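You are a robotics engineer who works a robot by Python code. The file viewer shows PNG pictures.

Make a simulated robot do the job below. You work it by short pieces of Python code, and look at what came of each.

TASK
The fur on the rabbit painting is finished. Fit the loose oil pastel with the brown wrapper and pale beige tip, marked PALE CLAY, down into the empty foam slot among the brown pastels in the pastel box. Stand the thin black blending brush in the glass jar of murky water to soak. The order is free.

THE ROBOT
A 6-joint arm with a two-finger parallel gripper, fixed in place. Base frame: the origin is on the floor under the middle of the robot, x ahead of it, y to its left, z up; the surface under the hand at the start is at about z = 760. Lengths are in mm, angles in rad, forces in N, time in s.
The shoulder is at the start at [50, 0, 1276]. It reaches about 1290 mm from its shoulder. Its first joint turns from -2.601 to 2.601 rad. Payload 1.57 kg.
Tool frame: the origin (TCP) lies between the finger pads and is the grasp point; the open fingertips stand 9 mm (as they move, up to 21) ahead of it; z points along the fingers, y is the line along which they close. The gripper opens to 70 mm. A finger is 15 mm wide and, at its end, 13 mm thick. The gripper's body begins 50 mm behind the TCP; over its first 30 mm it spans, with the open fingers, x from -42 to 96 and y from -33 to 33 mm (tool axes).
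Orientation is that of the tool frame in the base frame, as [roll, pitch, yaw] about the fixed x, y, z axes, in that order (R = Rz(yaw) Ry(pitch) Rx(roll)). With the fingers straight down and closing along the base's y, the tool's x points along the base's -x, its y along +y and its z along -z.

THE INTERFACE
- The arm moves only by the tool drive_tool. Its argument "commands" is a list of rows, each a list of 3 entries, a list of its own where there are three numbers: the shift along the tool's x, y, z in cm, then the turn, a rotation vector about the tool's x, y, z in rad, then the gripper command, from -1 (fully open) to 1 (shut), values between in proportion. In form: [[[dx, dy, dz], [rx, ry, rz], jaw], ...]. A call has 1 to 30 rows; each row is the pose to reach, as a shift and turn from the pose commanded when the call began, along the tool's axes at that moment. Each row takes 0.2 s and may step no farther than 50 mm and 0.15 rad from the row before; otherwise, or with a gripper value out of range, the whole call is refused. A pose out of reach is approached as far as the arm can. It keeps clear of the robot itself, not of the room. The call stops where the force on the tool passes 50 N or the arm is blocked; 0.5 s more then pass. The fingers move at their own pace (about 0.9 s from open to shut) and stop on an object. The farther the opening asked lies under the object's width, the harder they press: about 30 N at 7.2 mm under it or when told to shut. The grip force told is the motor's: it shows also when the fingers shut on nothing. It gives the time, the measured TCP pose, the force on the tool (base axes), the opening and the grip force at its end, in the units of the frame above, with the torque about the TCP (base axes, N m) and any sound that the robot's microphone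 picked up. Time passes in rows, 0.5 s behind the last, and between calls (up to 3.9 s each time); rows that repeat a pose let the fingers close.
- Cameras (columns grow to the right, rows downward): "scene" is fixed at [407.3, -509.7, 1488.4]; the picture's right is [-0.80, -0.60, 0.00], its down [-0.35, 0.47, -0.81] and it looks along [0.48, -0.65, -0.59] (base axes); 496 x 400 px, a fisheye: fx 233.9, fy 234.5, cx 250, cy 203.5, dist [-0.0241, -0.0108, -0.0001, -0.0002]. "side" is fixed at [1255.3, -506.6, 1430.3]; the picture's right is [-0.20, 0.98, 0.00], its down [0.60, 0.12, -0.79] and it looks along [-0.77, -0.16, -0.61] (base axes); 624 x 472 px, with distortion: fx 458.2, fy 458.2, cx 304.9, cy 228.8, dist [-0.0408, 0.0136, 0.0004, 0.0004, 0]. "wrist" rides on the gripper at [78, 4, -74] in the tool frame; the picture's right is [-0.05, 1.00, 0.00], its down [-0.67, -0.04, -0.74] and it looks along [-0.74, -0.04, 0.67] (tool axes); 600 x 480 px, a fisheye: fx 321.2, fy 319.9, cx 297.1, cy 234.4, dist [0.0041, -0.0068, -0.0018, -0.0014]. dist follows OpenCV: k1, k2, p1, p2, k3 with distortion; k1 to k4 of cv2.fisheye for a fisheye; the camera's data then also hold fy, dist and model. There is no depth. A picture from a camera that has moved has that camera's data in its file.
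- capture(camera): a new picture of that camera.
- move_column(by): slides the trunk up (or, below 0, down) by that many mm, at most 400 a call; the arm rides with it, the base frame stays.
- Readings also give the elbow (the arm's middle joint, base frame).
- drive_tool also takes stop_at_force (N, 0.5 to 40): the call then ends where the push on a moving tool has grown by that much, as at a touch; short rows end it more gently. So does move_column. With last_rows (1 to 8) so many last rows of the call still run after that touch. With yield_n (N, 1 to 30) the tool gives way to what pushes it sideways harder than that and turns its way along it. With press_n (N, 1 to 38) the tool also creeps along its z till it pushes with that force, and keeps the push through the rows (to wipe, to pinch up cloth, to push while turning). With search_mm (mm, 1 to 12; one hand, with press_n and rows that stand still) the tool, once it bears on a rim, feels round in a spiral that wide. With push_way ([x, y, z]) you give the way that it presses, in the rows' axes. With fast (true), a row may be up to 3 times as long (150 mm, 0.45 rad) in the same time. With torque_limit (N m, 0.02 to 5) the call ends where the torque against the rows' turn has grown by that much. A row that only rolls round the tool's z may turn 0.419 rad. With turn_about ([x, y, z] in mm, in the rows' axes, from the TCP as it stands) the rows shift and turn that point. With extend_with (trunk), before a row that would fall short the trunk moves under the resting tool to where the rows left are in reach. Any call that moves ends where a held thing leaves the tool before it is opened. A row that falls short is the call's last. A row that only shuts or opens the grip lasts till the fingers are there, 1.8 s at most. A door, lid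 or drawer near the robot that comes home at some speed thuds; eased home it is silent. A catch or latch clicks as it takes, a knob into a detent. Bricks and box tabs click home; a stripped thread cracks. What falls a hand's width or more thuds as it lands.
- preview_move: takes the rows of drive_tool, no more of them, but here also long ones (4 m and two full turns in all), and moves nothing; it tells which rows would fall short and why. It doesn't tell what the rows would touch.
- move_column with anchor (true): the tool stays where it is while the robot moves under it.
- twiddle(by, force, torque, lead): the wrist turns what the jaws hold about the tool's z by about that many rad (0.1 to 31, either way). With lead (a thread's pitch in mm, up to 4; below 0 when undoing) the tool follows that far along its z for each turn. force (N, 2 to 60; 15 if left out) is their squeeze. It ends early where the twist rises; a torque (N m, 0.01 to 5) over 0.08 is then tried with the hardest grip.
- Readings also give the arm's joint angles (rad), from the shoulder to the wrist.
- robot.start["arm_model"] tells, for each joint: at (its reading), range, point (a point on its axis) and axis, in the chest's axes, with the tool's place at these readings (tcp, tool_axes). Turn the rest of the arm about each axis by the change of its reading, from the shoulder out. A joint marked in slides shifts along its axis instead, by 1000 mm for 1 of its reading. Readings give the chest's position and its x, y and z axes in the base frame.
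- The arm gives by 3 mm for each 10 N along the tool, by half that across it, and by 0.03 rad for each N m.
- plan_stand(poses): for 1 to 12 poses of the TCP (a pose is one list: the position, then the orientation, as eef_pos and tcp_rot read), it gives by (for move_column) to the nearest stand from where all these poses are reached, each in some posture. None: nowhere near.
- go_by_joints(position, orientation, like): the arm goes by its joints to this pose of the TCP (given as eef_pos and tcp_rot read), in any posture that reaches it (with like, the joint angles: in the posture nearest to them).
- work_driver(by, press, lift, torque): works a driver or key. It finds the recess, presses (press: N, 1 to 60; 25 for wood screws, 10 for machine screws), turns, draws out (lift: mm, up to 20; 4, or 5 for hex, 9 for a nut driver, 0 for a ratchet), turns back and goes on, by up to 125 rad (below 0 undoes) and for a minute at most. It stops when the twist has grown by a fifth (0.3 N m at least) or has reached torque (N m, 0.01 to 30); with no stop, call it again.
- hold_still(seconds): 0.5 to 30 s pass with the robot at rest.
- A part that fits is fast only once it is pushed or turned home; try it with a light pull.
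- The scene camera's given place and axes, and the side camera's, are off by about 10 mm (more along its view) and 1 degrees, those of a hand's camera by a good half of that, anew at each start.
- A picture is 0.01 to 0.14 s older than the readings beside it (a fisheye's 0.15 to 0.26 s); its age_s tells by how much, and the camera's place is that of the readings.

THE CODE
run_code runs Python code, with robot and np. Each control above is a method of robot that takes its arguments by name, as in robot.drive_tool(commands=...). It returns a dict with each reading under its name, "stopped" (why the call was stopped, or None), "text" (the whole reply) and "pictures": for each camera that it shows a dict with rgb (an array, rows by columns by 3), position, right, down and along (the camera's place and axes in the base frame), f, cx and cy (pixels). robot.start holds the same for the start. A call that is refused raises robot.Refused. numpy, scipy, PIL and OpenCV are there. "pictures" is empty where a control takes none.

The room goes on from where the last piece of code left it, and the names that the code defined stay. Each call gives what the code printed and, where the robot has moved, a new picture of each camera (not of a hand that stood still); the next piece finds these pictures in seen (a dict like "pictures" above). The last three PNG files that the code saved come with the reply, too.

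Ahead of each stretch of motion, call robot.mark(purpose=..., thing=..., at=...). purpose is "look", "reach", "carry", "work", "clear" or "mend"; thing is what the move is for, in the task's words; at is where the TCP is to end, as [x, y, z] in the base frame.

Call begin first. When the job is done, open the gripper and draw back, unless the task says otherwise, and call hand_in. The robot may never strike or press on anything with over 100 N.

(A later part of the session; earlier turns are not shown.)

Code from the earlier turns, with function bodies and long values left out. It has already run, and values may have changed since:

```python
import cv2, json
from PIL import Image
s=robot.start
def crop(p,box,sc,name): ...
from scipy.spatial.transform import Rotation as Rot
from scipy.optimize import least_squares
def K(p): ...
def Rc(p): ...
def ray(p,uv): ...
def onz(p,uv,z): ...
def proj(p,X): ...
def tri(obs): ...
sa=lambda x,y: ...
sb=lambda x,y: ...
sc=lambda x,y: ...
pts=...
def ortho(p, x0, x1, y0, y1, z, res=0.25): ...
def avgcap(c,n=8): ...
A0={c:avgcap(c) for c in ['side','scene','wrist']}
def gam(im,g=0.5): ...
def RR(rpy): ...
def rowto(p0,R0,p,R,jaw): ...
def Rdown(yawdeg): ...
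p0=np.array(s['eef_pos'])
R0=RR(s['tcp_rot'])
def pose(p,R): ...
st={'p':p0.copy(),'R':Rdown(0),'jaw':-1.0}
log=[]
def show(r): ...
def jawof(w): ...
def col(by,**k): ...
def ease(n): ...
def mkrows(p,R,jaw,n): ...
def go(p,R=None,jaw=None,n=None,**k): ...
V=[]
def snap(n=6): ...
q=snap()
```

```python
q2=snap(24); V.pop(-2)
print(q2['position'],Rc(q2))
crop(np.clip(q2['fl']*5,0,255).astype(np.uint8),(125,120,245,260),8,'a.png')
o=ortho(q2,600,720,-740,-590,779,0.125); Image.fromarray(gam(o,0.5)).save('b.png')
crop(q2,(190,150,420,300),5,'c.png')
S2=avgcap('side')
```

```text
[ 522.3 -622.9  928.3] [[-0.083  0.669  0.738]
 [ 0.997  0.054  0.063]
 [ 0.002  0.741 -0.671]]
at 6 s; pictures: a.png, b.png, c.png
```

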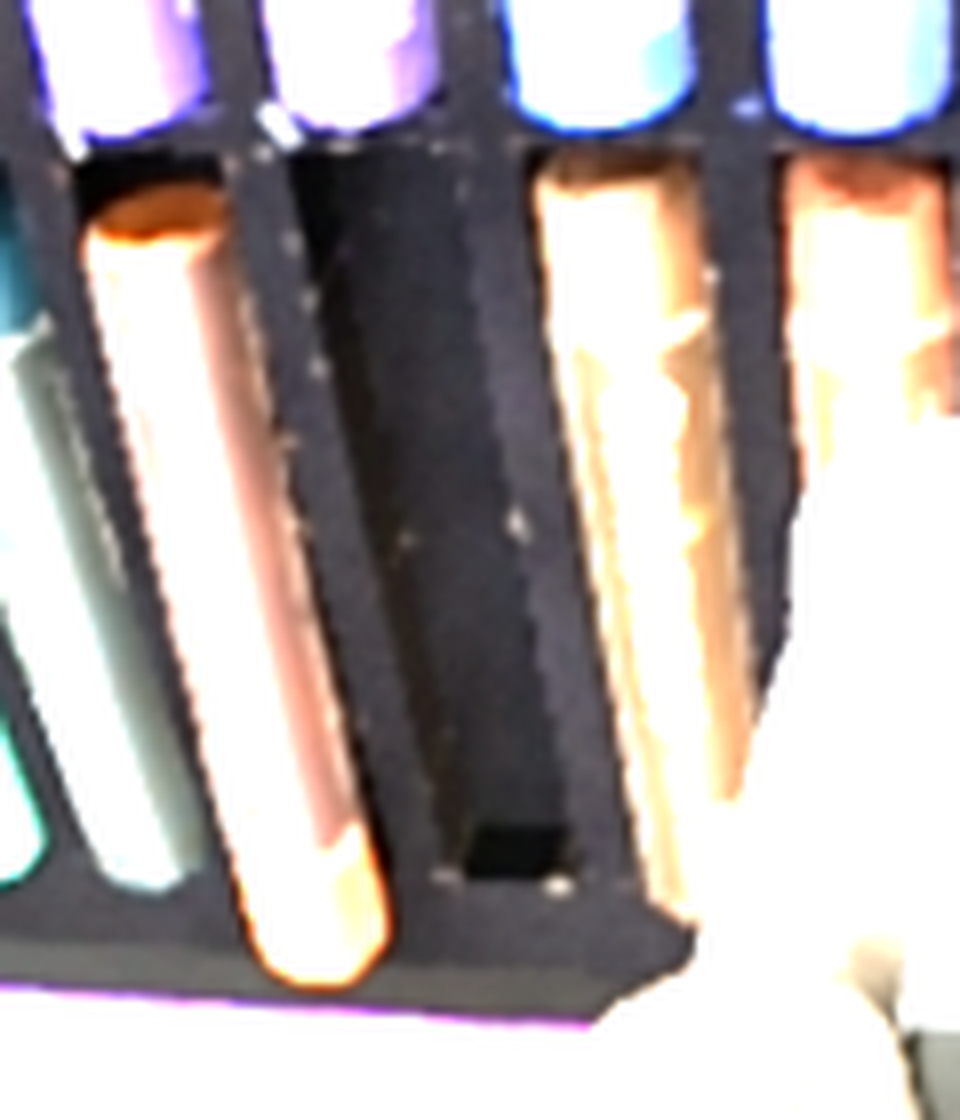

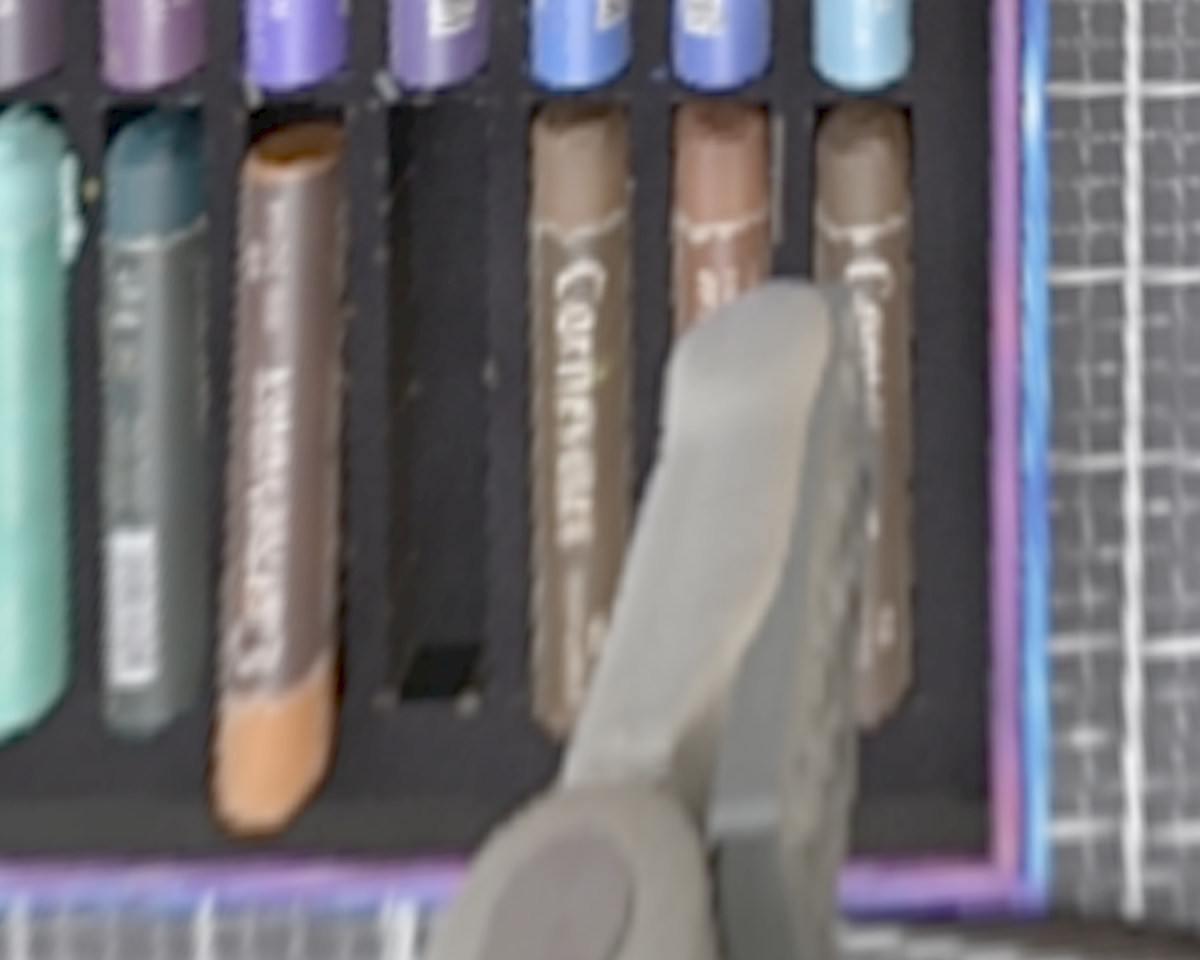

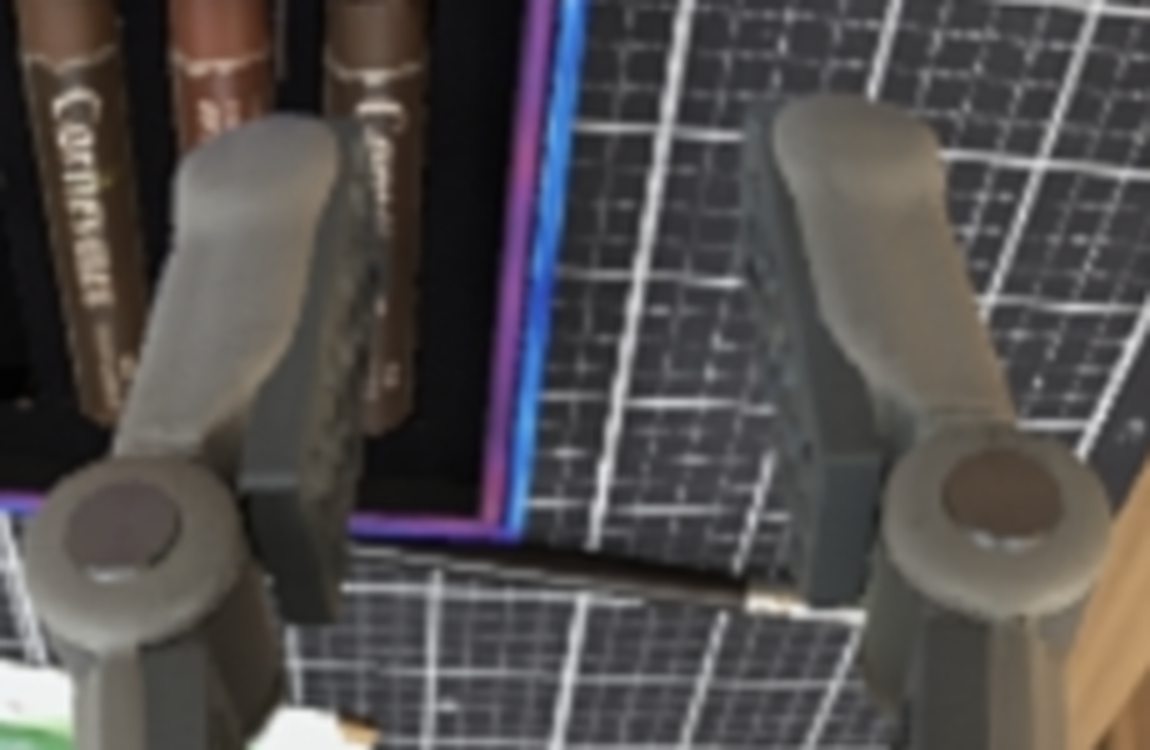

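```python
Image.fromarray(ortho(q2,480,900,-760,-480,762,0.4)).save('a.png')
Image.fromarray(ortho(V[0],400,900,-1000,-480,762,0.5)).save('b.png')
Image.fromarray(V[1]['rgb']).resize((1200,960)).save('c.png')
```

```text
at 6 s; pictures: a.png, b.png, c.png
```

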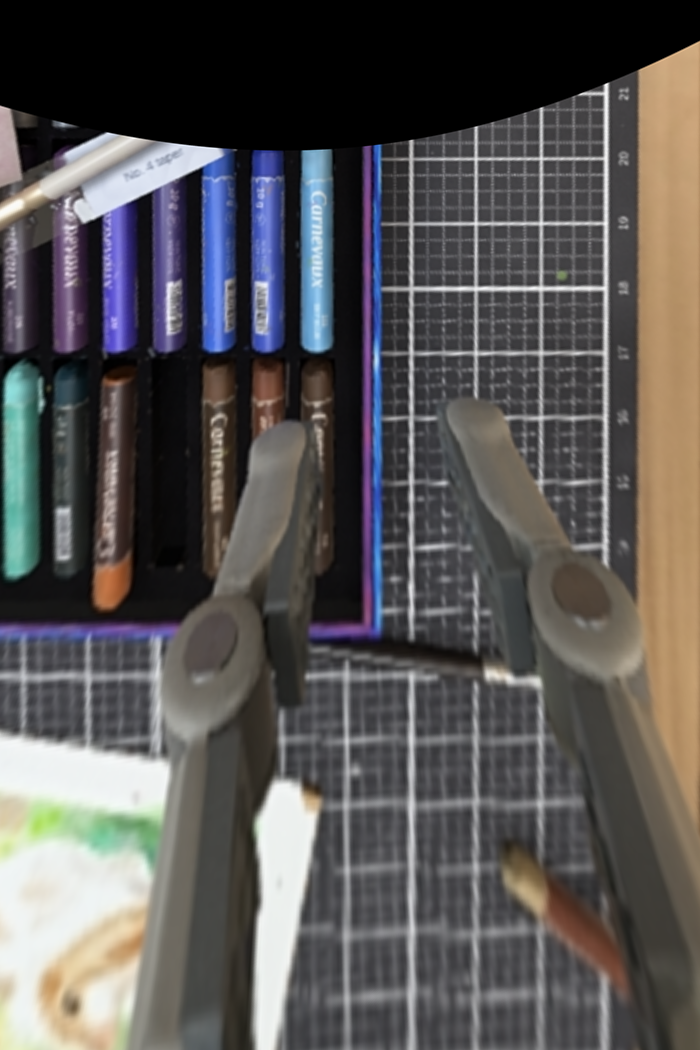

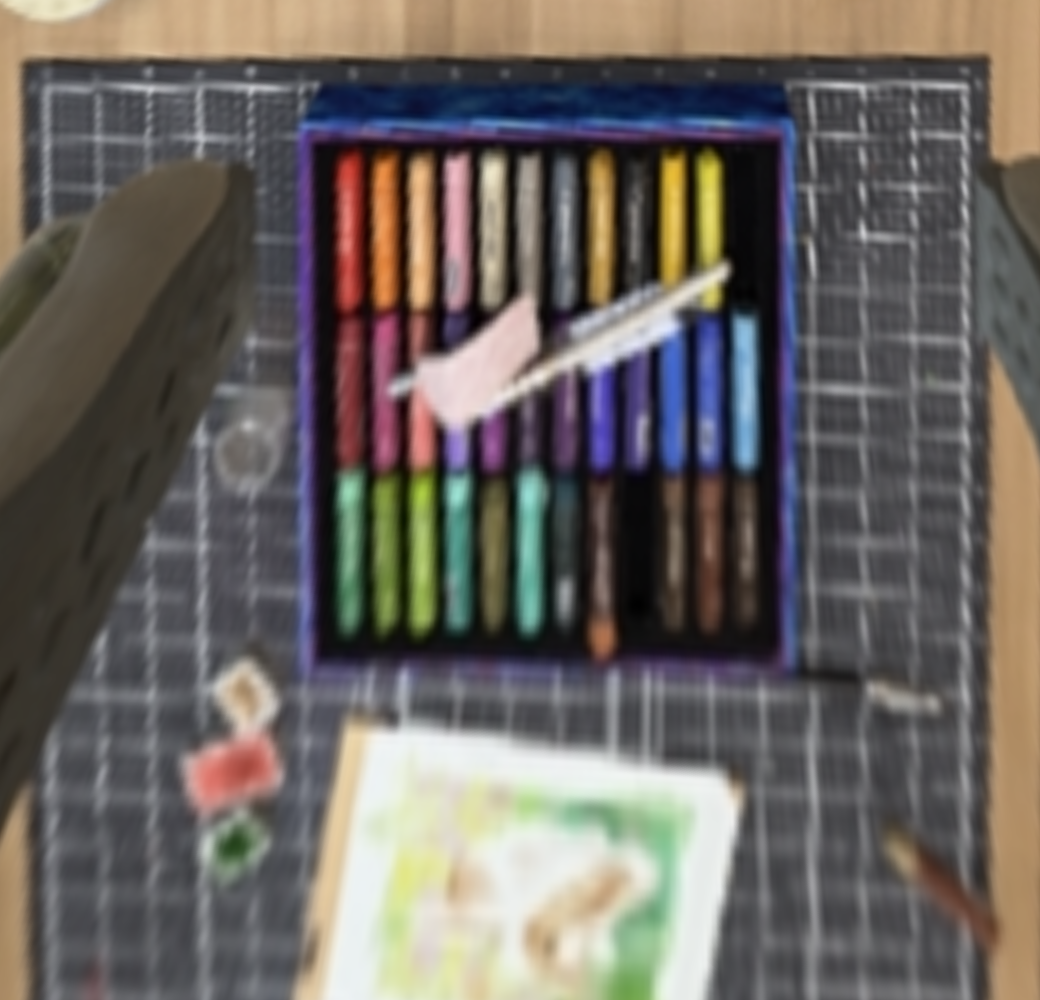

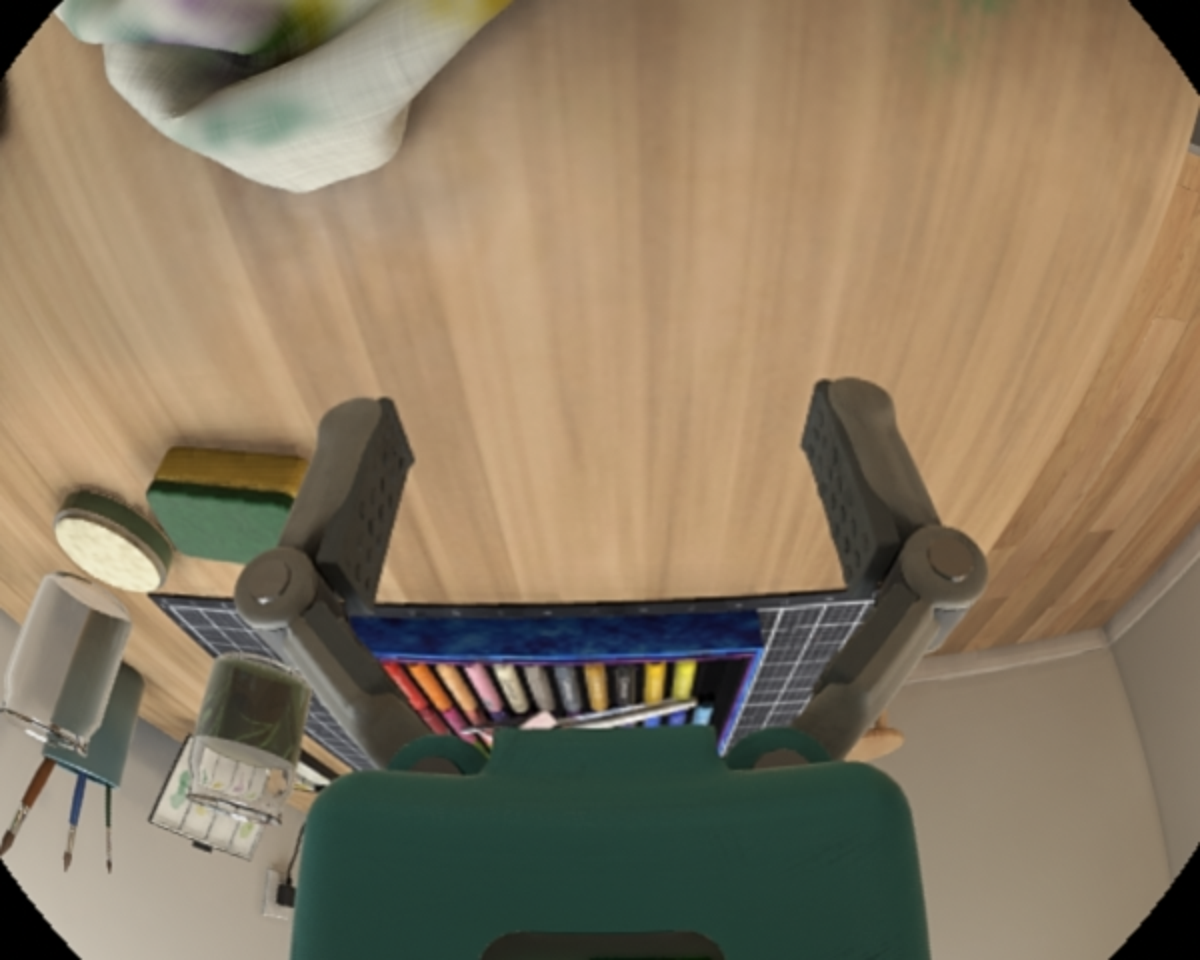

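```python
from scipy.ndimage import map_coordinates, gaussian_filter1d
G=25.4; MX,MY,MZ=441.5,-519.5,763.0   # 'mat frame': fixed nominal place of the grid
def withpose(p,pos,R):
    q=dict(p); q['position']=np.array(pos); q['right'],q['down'],q['along']=R.T; return q
def detect(p,win=5,maxres=2.2):
    g=p['fl'].mean(2); sat=p['fl'].max(2)-p['fl'].min(2); out=[]
    o=np.arange(-win,win+.01,.1); a=np.linspace(-9,9,13)
    for ax in (0,1):
        for i in range(25):
            for j in range(19):
                if ax==0:
                    if j==18: continue
                    c=np.array([MX+i*G,MY-(j+.5)*G,MZ]); n=np.array([1.,0,0]); t=np.array([0,1.,0])
                else:
                    if i==24: continue
                    c=np.array([MX+(i+.5)*G,MY-j*G,MZ]); n=np.array([0,1.,0]); t=np.array([1.,0,0])
                if (c-p['position'])@p['along']/np.linalg.norm(c-p['position'])<0.5: continue
                u=proj(p,[c,c+n,c+t]); T=u[2]-u[0]; T/=np.linalg.norm(T); N=np.array([-T[1],T[0]]); sc_=abs((u[1]-u[0])@N)
                if sc_<1/maxres: continue
                uv=proj(p,(c+o[:,None,None]*n+a[None,:,None]*t).reshape(-1,3))
                if uv.min()<2 or uv[:,0].max()>g.shape[1]-3 or uv[:,1].max()>g.shape[0]-3: continue
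                if map_coordinates(sat,uv.T[::-1],order=1).max()>22: continue
                I=cv2.remap(g,uv[:,0].reshape(len(o),-1).astype(np.float32),uv[:,1].reshape(len(o),-1).astype(np.float32),cv2.INTER_CUBIC)
                pr=gaussian_filter1d(I.mean(1),max(4,5/sc_)); k=pr.argmax()
                if k<8 or k>len(o)-9: continue
                b=max(pr[:k].min(),pr[k:].min())
                if pr[k]-b<25 or b>110 or (I[k]>b+8).mean()<.75: continue
                out.append((c,n,proj(p,c+o[k]*n)[0],N))
    return out
def gridres(p,D):
    C=np.array([d[0] for d in D]);U=np.array([d[2] for d in D]);N=np.array([d[3] for d in D])
    return ((proj(p,C)-U)*N).sum(1)
def fitgrid(p,wins=(8,4,3),prior=(8,0.02),maxres=2.2):
    pos0=np.array(p['position']);R_=Rc(p);x=np.zeros(6)
    mk=lambda x:withpose(p,pos0+x[:3],Rot.from_rotvec(x[3:]).as_matrix()@R_)
    for w in wins:
        D=detect(mk(x),w,maxres)
        r=least_squares(lambda x:np.r_[gridres(mk(x),D)/0.2,x[:3]/prior[0],x[3:]/prior[1]],x,loss='soft_l1',x_scale=[1,1,1,.003,.003,.003]);x=r.x
    q=mk(x);q['D']=D;e=gridres(q,D)
    print(len(D),'med err',np.median(abs(e)).round(3),'dpos',x[:3],'drot deg',np.degrees(x[3:]),'sd',np.sqrt(np.diag(np.linalg.inv(r.jac.T@r.jac)))[:3])
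    return q
Ms=fitgrid(A0['side'],maxres=3); M0=fitgrid(V[0],maxres=3); M2=fitgrid(q2)
sc0=withpose(A0['scene'],A0['scene']['position']+[0,10,0],Rc(A0['scene']))
Mc=fitgrid(sc0,wins=(11,8,7),maxres=5)
def drawgrid(p,x0,x1,y0,y1,res):
    o=ortho(p,x0,x1,y0,y1,MZ,res).copy()
    for i in range(25):
        for j in range(19): cv2.circle(o,(int(round((MY-j*G-y0)/res)),int(round((MX+i*G-x0)/res))),2,(255,0,0),-1)
    return o
Image.fromarray(np.hstack([drawgrid(m,400,1080,-1000,-480,1) for m in (Ms,M0,Mc)])).save('a.png')
for k,v in pts.items():
    obs=[(c,uv) for c,uv in zip([Ms,Mc,M0],v) if uv]
    X,e=tri(obs); print(k,X,e)
```

```text
138 med err 0.054 dpos [ 0.018 -4.329  0.489] drot deg [-0.1    0.268 -0.297] sd [8.    0.809 0.888]
14 med err 0.048 dpos [ 0.722 -0.319  0.596] drot deg [-0.06   0.102 -0.113] sd [5.008 4.952 5.217]
101 med err 0.071 dpos [-0.571  0.409 -3.045] drot deg [ 0.074 -0.27  -0.055] sd [0.106 0.124 0.16 ]
61 med err 0.053 dpos [  8.311 -16.656  -6.986] drot deg [0.584 0.688 0.974] sd [4.375 3.211 2.014]
boxSE [ 700.018 -610.12   787.142] [array([-1. , -0.5]), array([-0.8,  0.6]), array([-0.6, -0.1])]
boxSW [ 700.538 -841.34   787.504] [array([-0.5, -0.2]), array([-0.2,  0.4]), array([-0.3,  0.2])]
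boxNW [ 441.914 -840.518  786.101] [array([-0.1, -0.4]), array([-0.4,  0. ]), array([-0.3, -0.5])]
boxNE [ 440.416 -609.799  785.385] [array([ 0.2, -0.4]), array([-0.5, -0.3]), array([-0.3, -0.8])]
matNE [ 428.643 -506.759  761.439] [array([-0.2,  0.1]), array([ 0.3, -0. ])]
pastel tip [ 811.899 -559.91   768.365] [array([-0.3,  0.1]), array([0. , 0.2]), array([0. , 0.2])]
pastel end [ 859.506 -506.448  766.642] [array([0.9, 0.2]), array([0.1, 0.1]), array([-0.6,  0.2])]
brush tip [ 746.633 -534.692  766.271] [array([ 0.1, -0.2]), array([-0.4,  0.4]), array([-0.9,  0.2])]
brush ferr [ 740.234 -569.439  765.219] [array([-0.1, -0. ]), array([-0.1,  0.1]), array([-0.,  0.])]
brush end [ 718.706 -687.989  762.955] [array([1.4, 0.4]), array([ 0.5, -0.6])]
redpan [ 769.061 -881.02   772.722] [array([0. , 0.1]), array([-0.2,  0.4]), array([-0.6,  0.3])]
greenpan [ 806.417 -880.674  772.212] [array([0.1, 0.4]), array([0.2, 0.2]), array([-0.2,  0.5])]
tanpan [ 731.641 -874.946  772.292] [array([-0.1, -0.1]), array([-0.1,  0.1]), array([-0.1, -0.1])]
paper [ 790.647 -632.353  762.843] [array([-0. , -0.2]), array([-0.3,  0.3]), array([-0.6,  0.1])]
at 6 s; pictures: a.png
```

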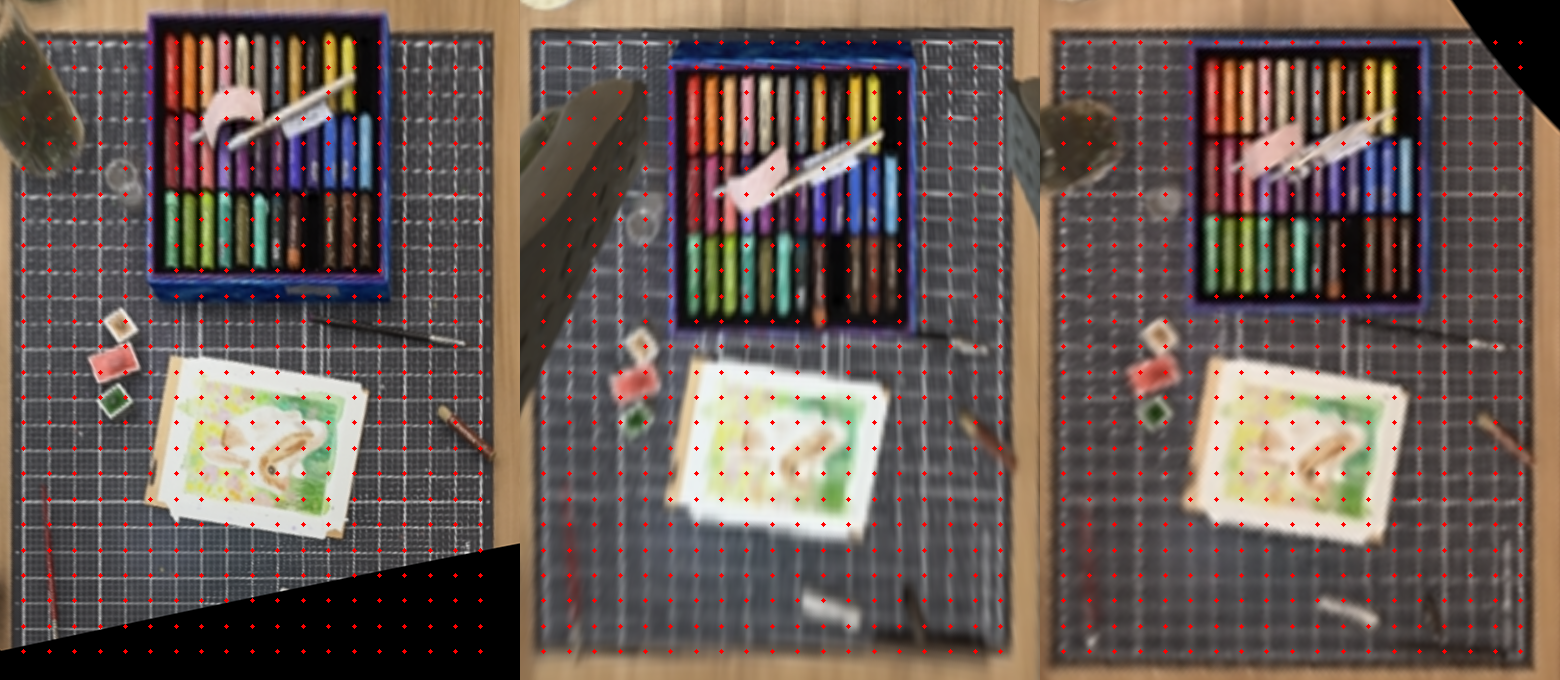

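```python
import inspect
def detect(p,win=5,maxres=2.2):
    g=p['fl'].mean(2); sat=p['fl'].max(2)-p['fl'].min(2); out=[]
    o=np.arange(-win,win+.01,.1); a=np.linspace(-9,9,13)
    for ax in (0,1):
        for i in range(25):
            for j in range(19):
                if ax==0:
                    if j==18: continue
                    c=np.array([MX+i*G,MY-(j+.5)*G,MZ]); n=np.array([1.,0,0]); t=np.array([0,1.,0])
                else:
                    if i==24: continue
                    c=np.array([MX+(i+.5)*G,MY-j*G,MZ]); n=np.array([0,1.,0]); t=np.array([1.,0,0])
                if (c-p['position'])@p['along']/np.linalg.norm(c-p['position'])<0.5: continue
                u=proj(p,[c,c+n,c+t]); T=u[2]-u[0]; T/=np.linalg.norm(T); N=np.array([-T[1],T[0]]); sc_=abs((u[1]-u[0])@N)
                if sc_<1/maxres: continue
                uv=proj(p,(c+o[:,None,None]*n+a[None,:,None]*t).reshape(-1,3))
                if uv.min()<2 or uv[:,0].max()>g.shape[1]-3 or uv[:,1].max()>g.shape[0]-3: continue
                if map_coordinates(sat,uv.T[::-1],order=1).max()>22: continue
                I=cv2.remap(g,uv[:,0].reshape(len(o),-1).astype(np.float32),uv[:,1].reshape(len(o),-1).astype(np.float32),cv2.INTER_CUBIC)
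                pr=gaussian_filter1d(I.mean(1),max(4,3/sc_)); k=pr.argmax()
                if k<8 or k>len(o)-9: continue
                b=max(pr[:k].min(),pr[k:].min())
                if pr[k]-b<(25 if sc_>1 else 14) or b>110 or (I[k]>b+6).mean()<.75: continue
                out.append((c,n,proj(p,c+o[k]*n)[0],N))
    return out
Ms=fitgrid(Ms,wins=(7,6),maxres=3.6,prior=(15,.03)); M0=fitgrid(M0,wins=(7,7),maxres=4.5); M2=fitgrid(M2,wins=(4,4)); Mc=fitgrid(Mc,wins=(9,9),maxres=5)
crop(gam(V[1]['fl'],0.7),(110,185,220,320),8,'a.png')
crop(gam(V[1]['fl'],0.7),(390,175,500,310),8,'b.png')
crop(gam(q2['fl'],0.7),(235,160,375,280),8,'c.png')
def toolcam(q): return withpose(q,q['Rt'].T@(q['position']-q['tcp']),q['Rt'].T@Rc(q))
for q in V: 
    t=toolcam(q); print(t['position'],t['right'],t['along'])
```

```text
377 med err 0.057 dpos [-3.569 -0.02   0.475] drot deg [ 0.011 -0.066  0.016] sd [0.261 0.293 0.279]
220 med err 0.143 dpos [-2.987 -0.505 -3.224] drot deg [ 0.114 -0.437 -0.025] sd [0.228 0.461 0.383]
118 med err 0.071 dpos [-0.064  0.153 -0.066] drot deg [-0.025 -0.021 -0.015] sd [0.075 0.109 0.13 ]
250 med err 0.115 dpos [ 5.509  5.924 -2.929] drot deg [-0.468  0.381 -0.084] sd [0.987 1.059 0.776]
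[ 76.598   3.774 -72.998] [-0.052  0.999 -0.   ] [-0.743 -0.039  0.668]
[ 77.898   4.976 -74.197] [-0.054  0.999  0.001] [-0.745 -0.04   0.666]
[ 78.066   4.662 -73.303] [-0.052  0.999 -0.001] [-0.743 -0.038  0.668]
at 6 s; pictures: a.png, b.png, c.png
```

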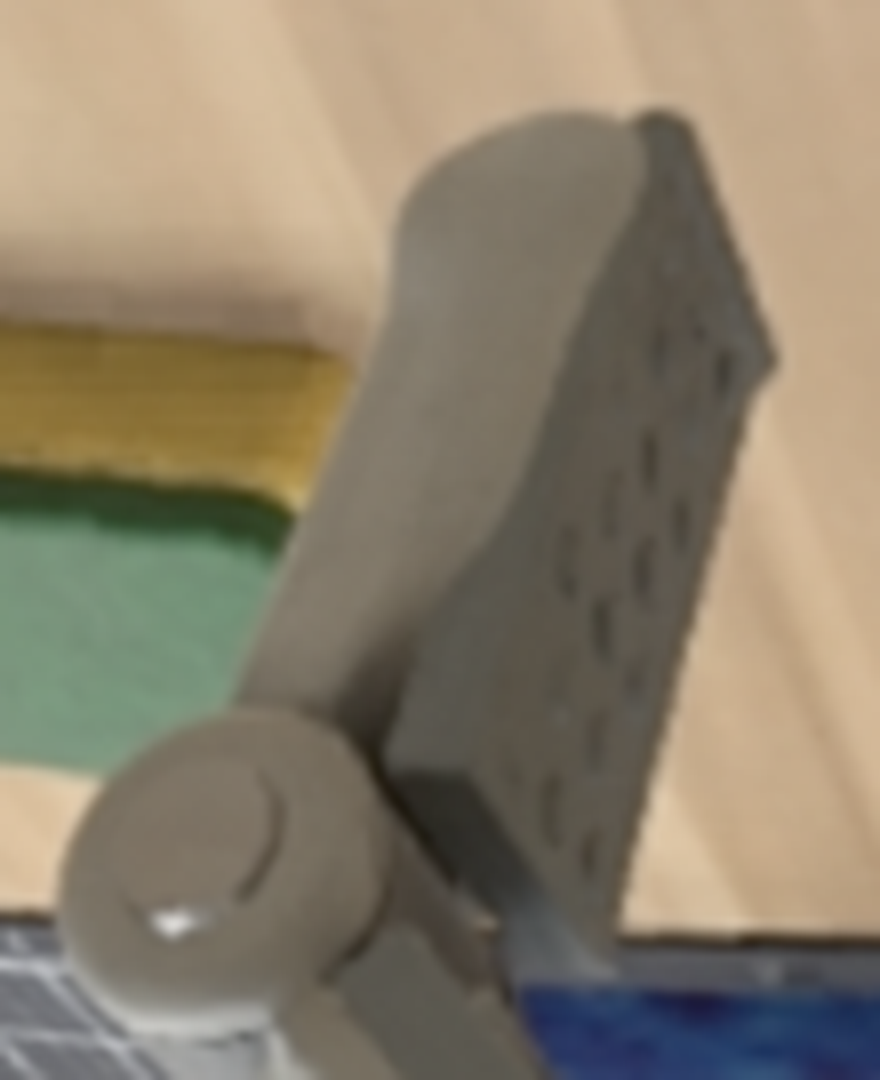

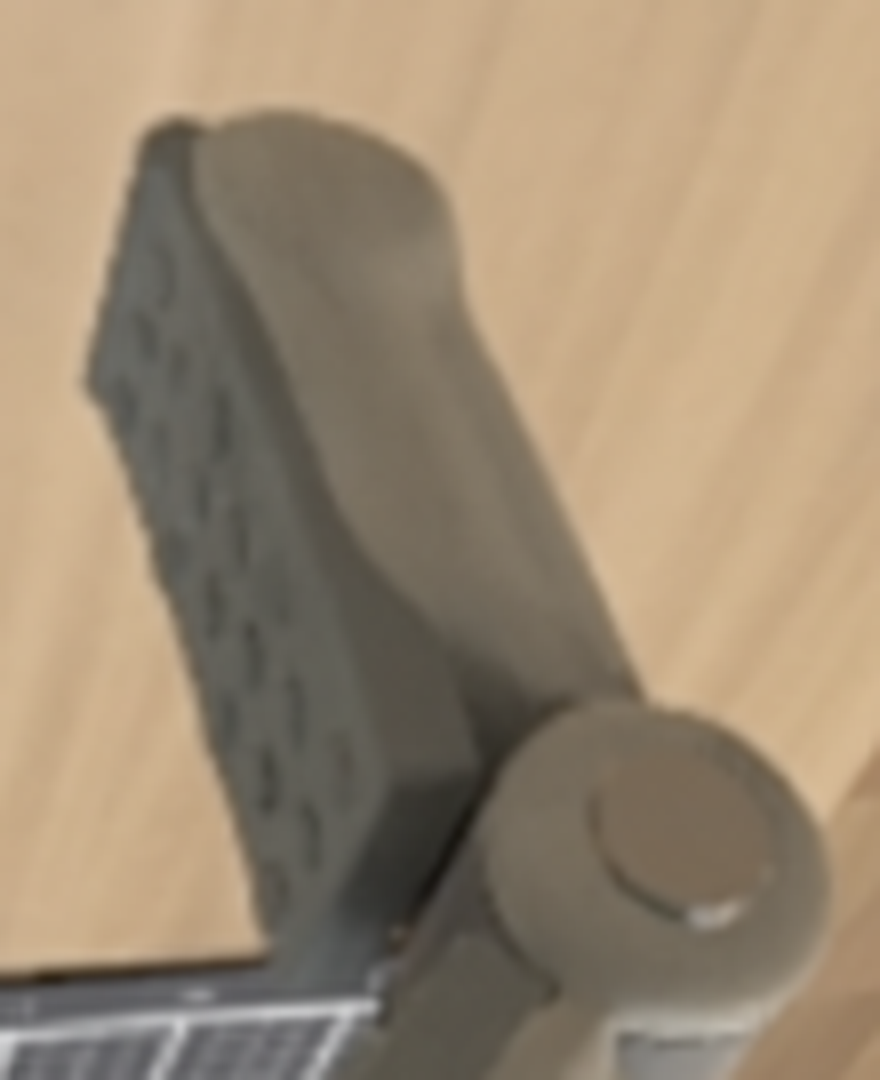

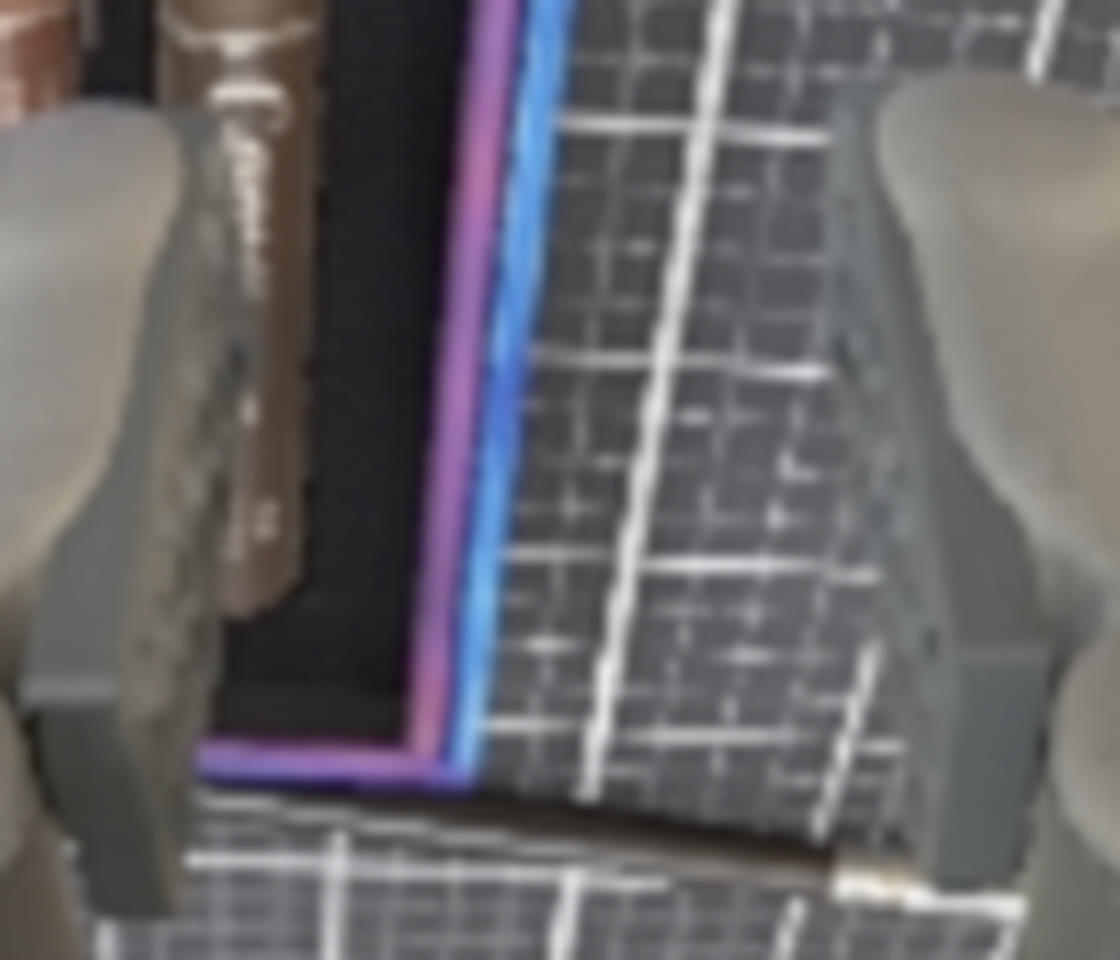

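```python
Rtc=Rot.from_matrix([Rc(toolcam(q)) for q in V]).mean().as_matrix()
T0=withpose(q2,[78,4.3,-73.7],Rtc)
def cz(x0,y0,k): return lambda x,y:(x0+(x+.5)/k-.5,y0+(y+.5)/k-.5)
fa,fb,fc=cz(110,185,8),cz(390,175,8),cz(235,160,8)
FP={'tipnear70':(fa(690,116),fb(146,128),69.4),'tipfar70':(fa(780,358),fb(82,380),69.4),'topnear70':(fa(470,773),fb(392,785),69.4),
'topnear26':(fc(118,695),fc(958,660),26.2),'topfar26':(fc(180,917),fc(932,890),26.2),'tipnear26':(fc(226,112),fc(836,85),26.2),'tipfar26':(fc(264,345),fc(825,318),26.2)}
def pair(T,a,b,w):
    da,db=ray(T,a),ray(T,b); t=np.linalg.lstsq(np.c_[-da,db],[0,w,0],rcond=None)[0]
    return T['position']+da*t[0],T['position']+db*t[1]
for k,v in FP.items():
    a,b=pair(T0,*v); print(k,(a+b)/2,b-a)
for M in (M0,M2):
    t=toolcam(M); print('grid-derived',t['position'],np.degrees(Rot.from_matrix(Rc(t)@Rtc.T).as_rotvec()))
T1=withpose(q2,[78,4.3,-73.7],Rot.from_matrix([Rc(toolcam(M)) for M in (M0,M2)]).mean().as_matrix())
for k,v in FP.items():
    a,b=pair(T1,*v); print(k,(a+b)/2,b-a)
# foam height: compare orthos of different cameras
ims=[gam(ortho(m,590,720,-740,-595,780,0.25),0.5) for m in (M2,Ms,M0,Mc)]
Image.fromarray(np.vstack([np.hstack(ims[:2]),np.hstack(ims[2:])])).save('a.png')
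ja=cz(110,165,9)
print('rim',tri([(Ms,ja(508,420)),(Mc,sb(968,243))]))
def circ(c,r,z): 
    t=np.linspace(0,2*np.pi,48); return np.c_[c[0]+r*np.cos(t),c[1]+r*np.sin(t),np.full(48,z)]
def over(p,box,k,curves,g=1):
    im=np.array(Image.fromarray(gam(p['fl'],g)).crop(box).resize(((box[2]-box[0])*k,(box[3]-box[1])*k),Image.LANCZOS))
    for X in curves:
        for u in (proj(p,X)-box[:2]+.5)*k-.5: cv2.circle(im,(int(round(u[0])),int(round(u[1]))),1,(255,0,0),-1)
    return im
J=tri([(Ms,ja(508,420)),(Mc,sb(968,243))])[0]
cur=[circ(J,36,J[2]),circ(J,39,763)]
M1=withpose(V[1],V[1]['position']+[-1,0,-3],V[1]['Rt']@Rc(T1))
Image.fromarray(np.hstack([over(Ms,(135,190,205,270),7,cur),over(Mc,(275,248,330,328),7,cur),over(M1,(85,316,165,428),5,cur)])).save('b.png')
```

```text
tipnear70 [11.697  2.037  3.152] [ 0.078 69.4    0.067]
tipfar70 [-3.355  2.022  3.395] [ 0.079 69.4    0.083]
topnear70 [ 13.327   2.069 -30.474] [ 0.01  69.4    0.015]
topnear26 [ 17.306   2.211 -22.62 ] [ 0.124 26.199  0.148]
topfar26 [  5.066   2.341 -22.668] [ 0.06  26.2    0.085]
tipnear26 [11.719  2.088 14.618] [ 0.081 26.2    0.061]
tipfar26 [-2.224  2.101 14.963] [ 0.199 26.197  0.18 ]
grid-derived [ 78.864   2.95  -70.37 ] [-0.061 -0.286  0.115]
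grid-derived [ 78.605   5.3   -70.188] [-0.046 -0.263  0.045]
tipnear70 [11.333  2.015  2.835] [-0.009 69.4   -0.008]
tipfar70 [-3.721  1.977  3.006] [ 0.001 69.4    0.001]
topnear70 [ 13.125   2.01  -30.783] [-0.049 69.4   -0.074]
topnear26 [ 17.065   2.173 -22.91 ] [ 0.097 26.199  0.116]
topfar26 [  4.825   2.286 -23.017] [ 0.036 26.2    0.052]
tipnear26 [11.299  2.078 14.301] [ 0.046 26.2    0.035]
tipfar26 [-2.646  2.072 14.58 ] [ 0.167 26.198  0.152]
rim (array([ 538.093, -952.065,  870.19 ]), [array([0.7, 0.4]), array([ 0.2, -0.5])])
at 6 s; pictures: a.png, b.png
```

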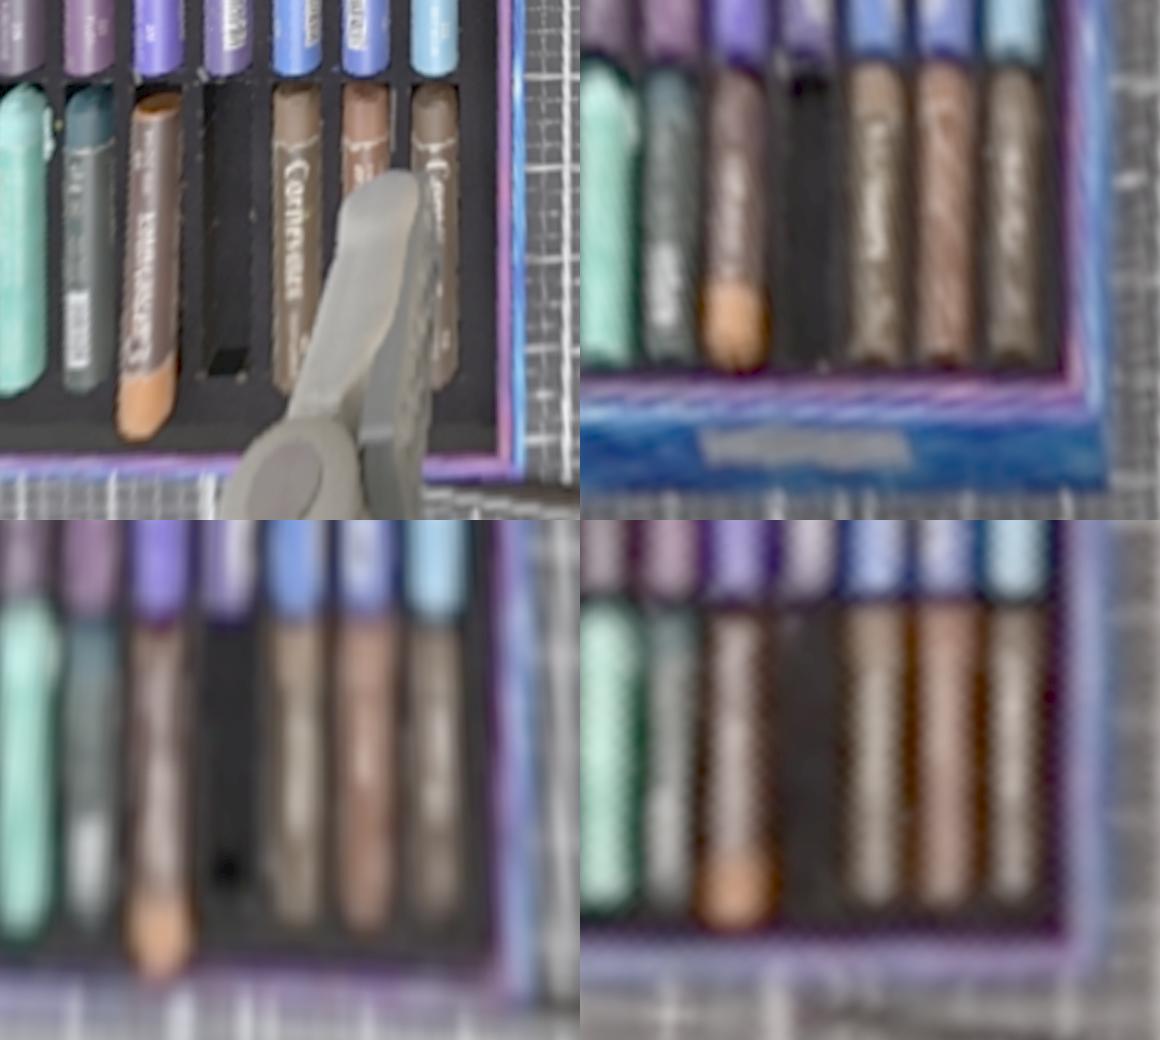

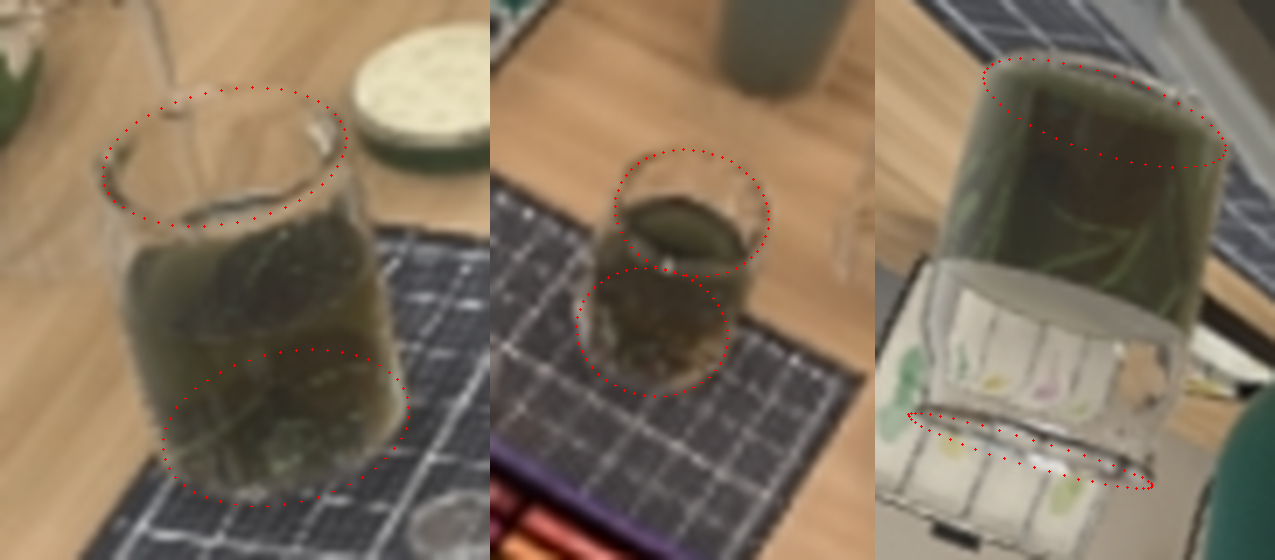

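```python
CT=np.array([74,2.25,-68.4]); RT=Rc(T1)
TC=withpose(q2,CT,RT)
def tcp_of(M):
    R=Rc(M)@RT.T; return M['position']-R@CT,R
for M in (M0,M2):
    t,R=tcp_of(M); print(t,M['tcp']-t)
t,R=tcp_of(M2); off=st['p']-t; print('cmd - mat',off)
a=onz(Ms,pts['pastel tip'][0],768.6); b=onz(Ms,pts['pastel end'][0],768.6)
d=(b-a)/np.linalg.norm(b-a); yaw=np.degrees(np.arctan2(d[1],d[0])); g=(a+b)/2-15*d
print(a,b,np.linalg.norm(b-a),yaw,g)
off=np.array([4.7,2.3,-1.8])
robot.mark(purpose='reach',thing='loose oil pastel marked PALE CLAY',at=[float(g[0]+off[0]),float(g[1]+off[1]),784.])
go((g+off)[:2],Rdown(yaw))
def look(n=10,wins=(7,4,3)):
    robot.capture(camera='wrist'); q=snap(n)
    q0=withpose(q,q['tcp']-off+q['Rt']@CT,q['Rt']@RT)
    M=fitgrid(q0,wins=wins); t,R=tcp_of(M)
    print('tcp in mat frame',t,'rpy deg',Rot.from_matrix(R@np.diag([-1.,1,-1])).as_euler('xyz',degrees=True),'cmd-mat',st['p']-t,'meas-mat',q['tcp']-t)
    return M
M3=look()
Image.fromarray(ortho(M3,795,875,-575,-495,768.6,0.08)).save('a.png')
crop(M3,(240,20,370,200),6,'b.png')
```

```text
[ 209.448 -683.94  1091.885] [ 4.852 -0.66  -1.985]
[ 594.918 -614.468  856.401] [ 4.982 -2.432 -1.801]
cmd - mat [ 5.082 -0.532 -1.501]
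[ 808.982 -559.424  768.6  ] [ 857.866 -507.911  768.6  ] 71.01625544153742 46.499888708900954 [ 823.098 -544.548  768.6  ]
t: 8.6
eef_pos: [827.5, -543.7, 855.5]
tcp_rot: [3.14, -0.003, -2.33]
contact_force: [-0.1, 0.6, 0.2]
torque: [0.0, 0.02, 0.01]
width: 26.2
grip_force: 0.1
joint angles: [0.609, 0.0, 0.236, 0.236, -0.003, -1.574, -1.419]
elbow: [751.4, -486.9, 1039.0]
joints allow a turn about the tool's z of: [4.363, -1.571]
trunk travel left (down, up): [-536.0, 434.0]
chest position: [0.0, 0.3, 1039.9]
chest axes: [[1.0, 0.0, -0.0001], [0.0, 1.0, 0.0001], [0.0001, -0.0001, 1.0]]
102 med err 0.106 dpos [-0.254  3.565 -0.728] drot deg [ 0.066 -0.133 -0.295] sd [0.092 0.148 0.137]
tcp in mat frame [ 822.972 -542.627  856.753] rpy deg [ 0.041  0.033 46.206] cmd-mat [ 4.826  0.379 -1.853] meas-mat [ 4.528 -1.073 -1.253]
at 9 s; pictures: scene, wrist, side, a.png, b.png
```

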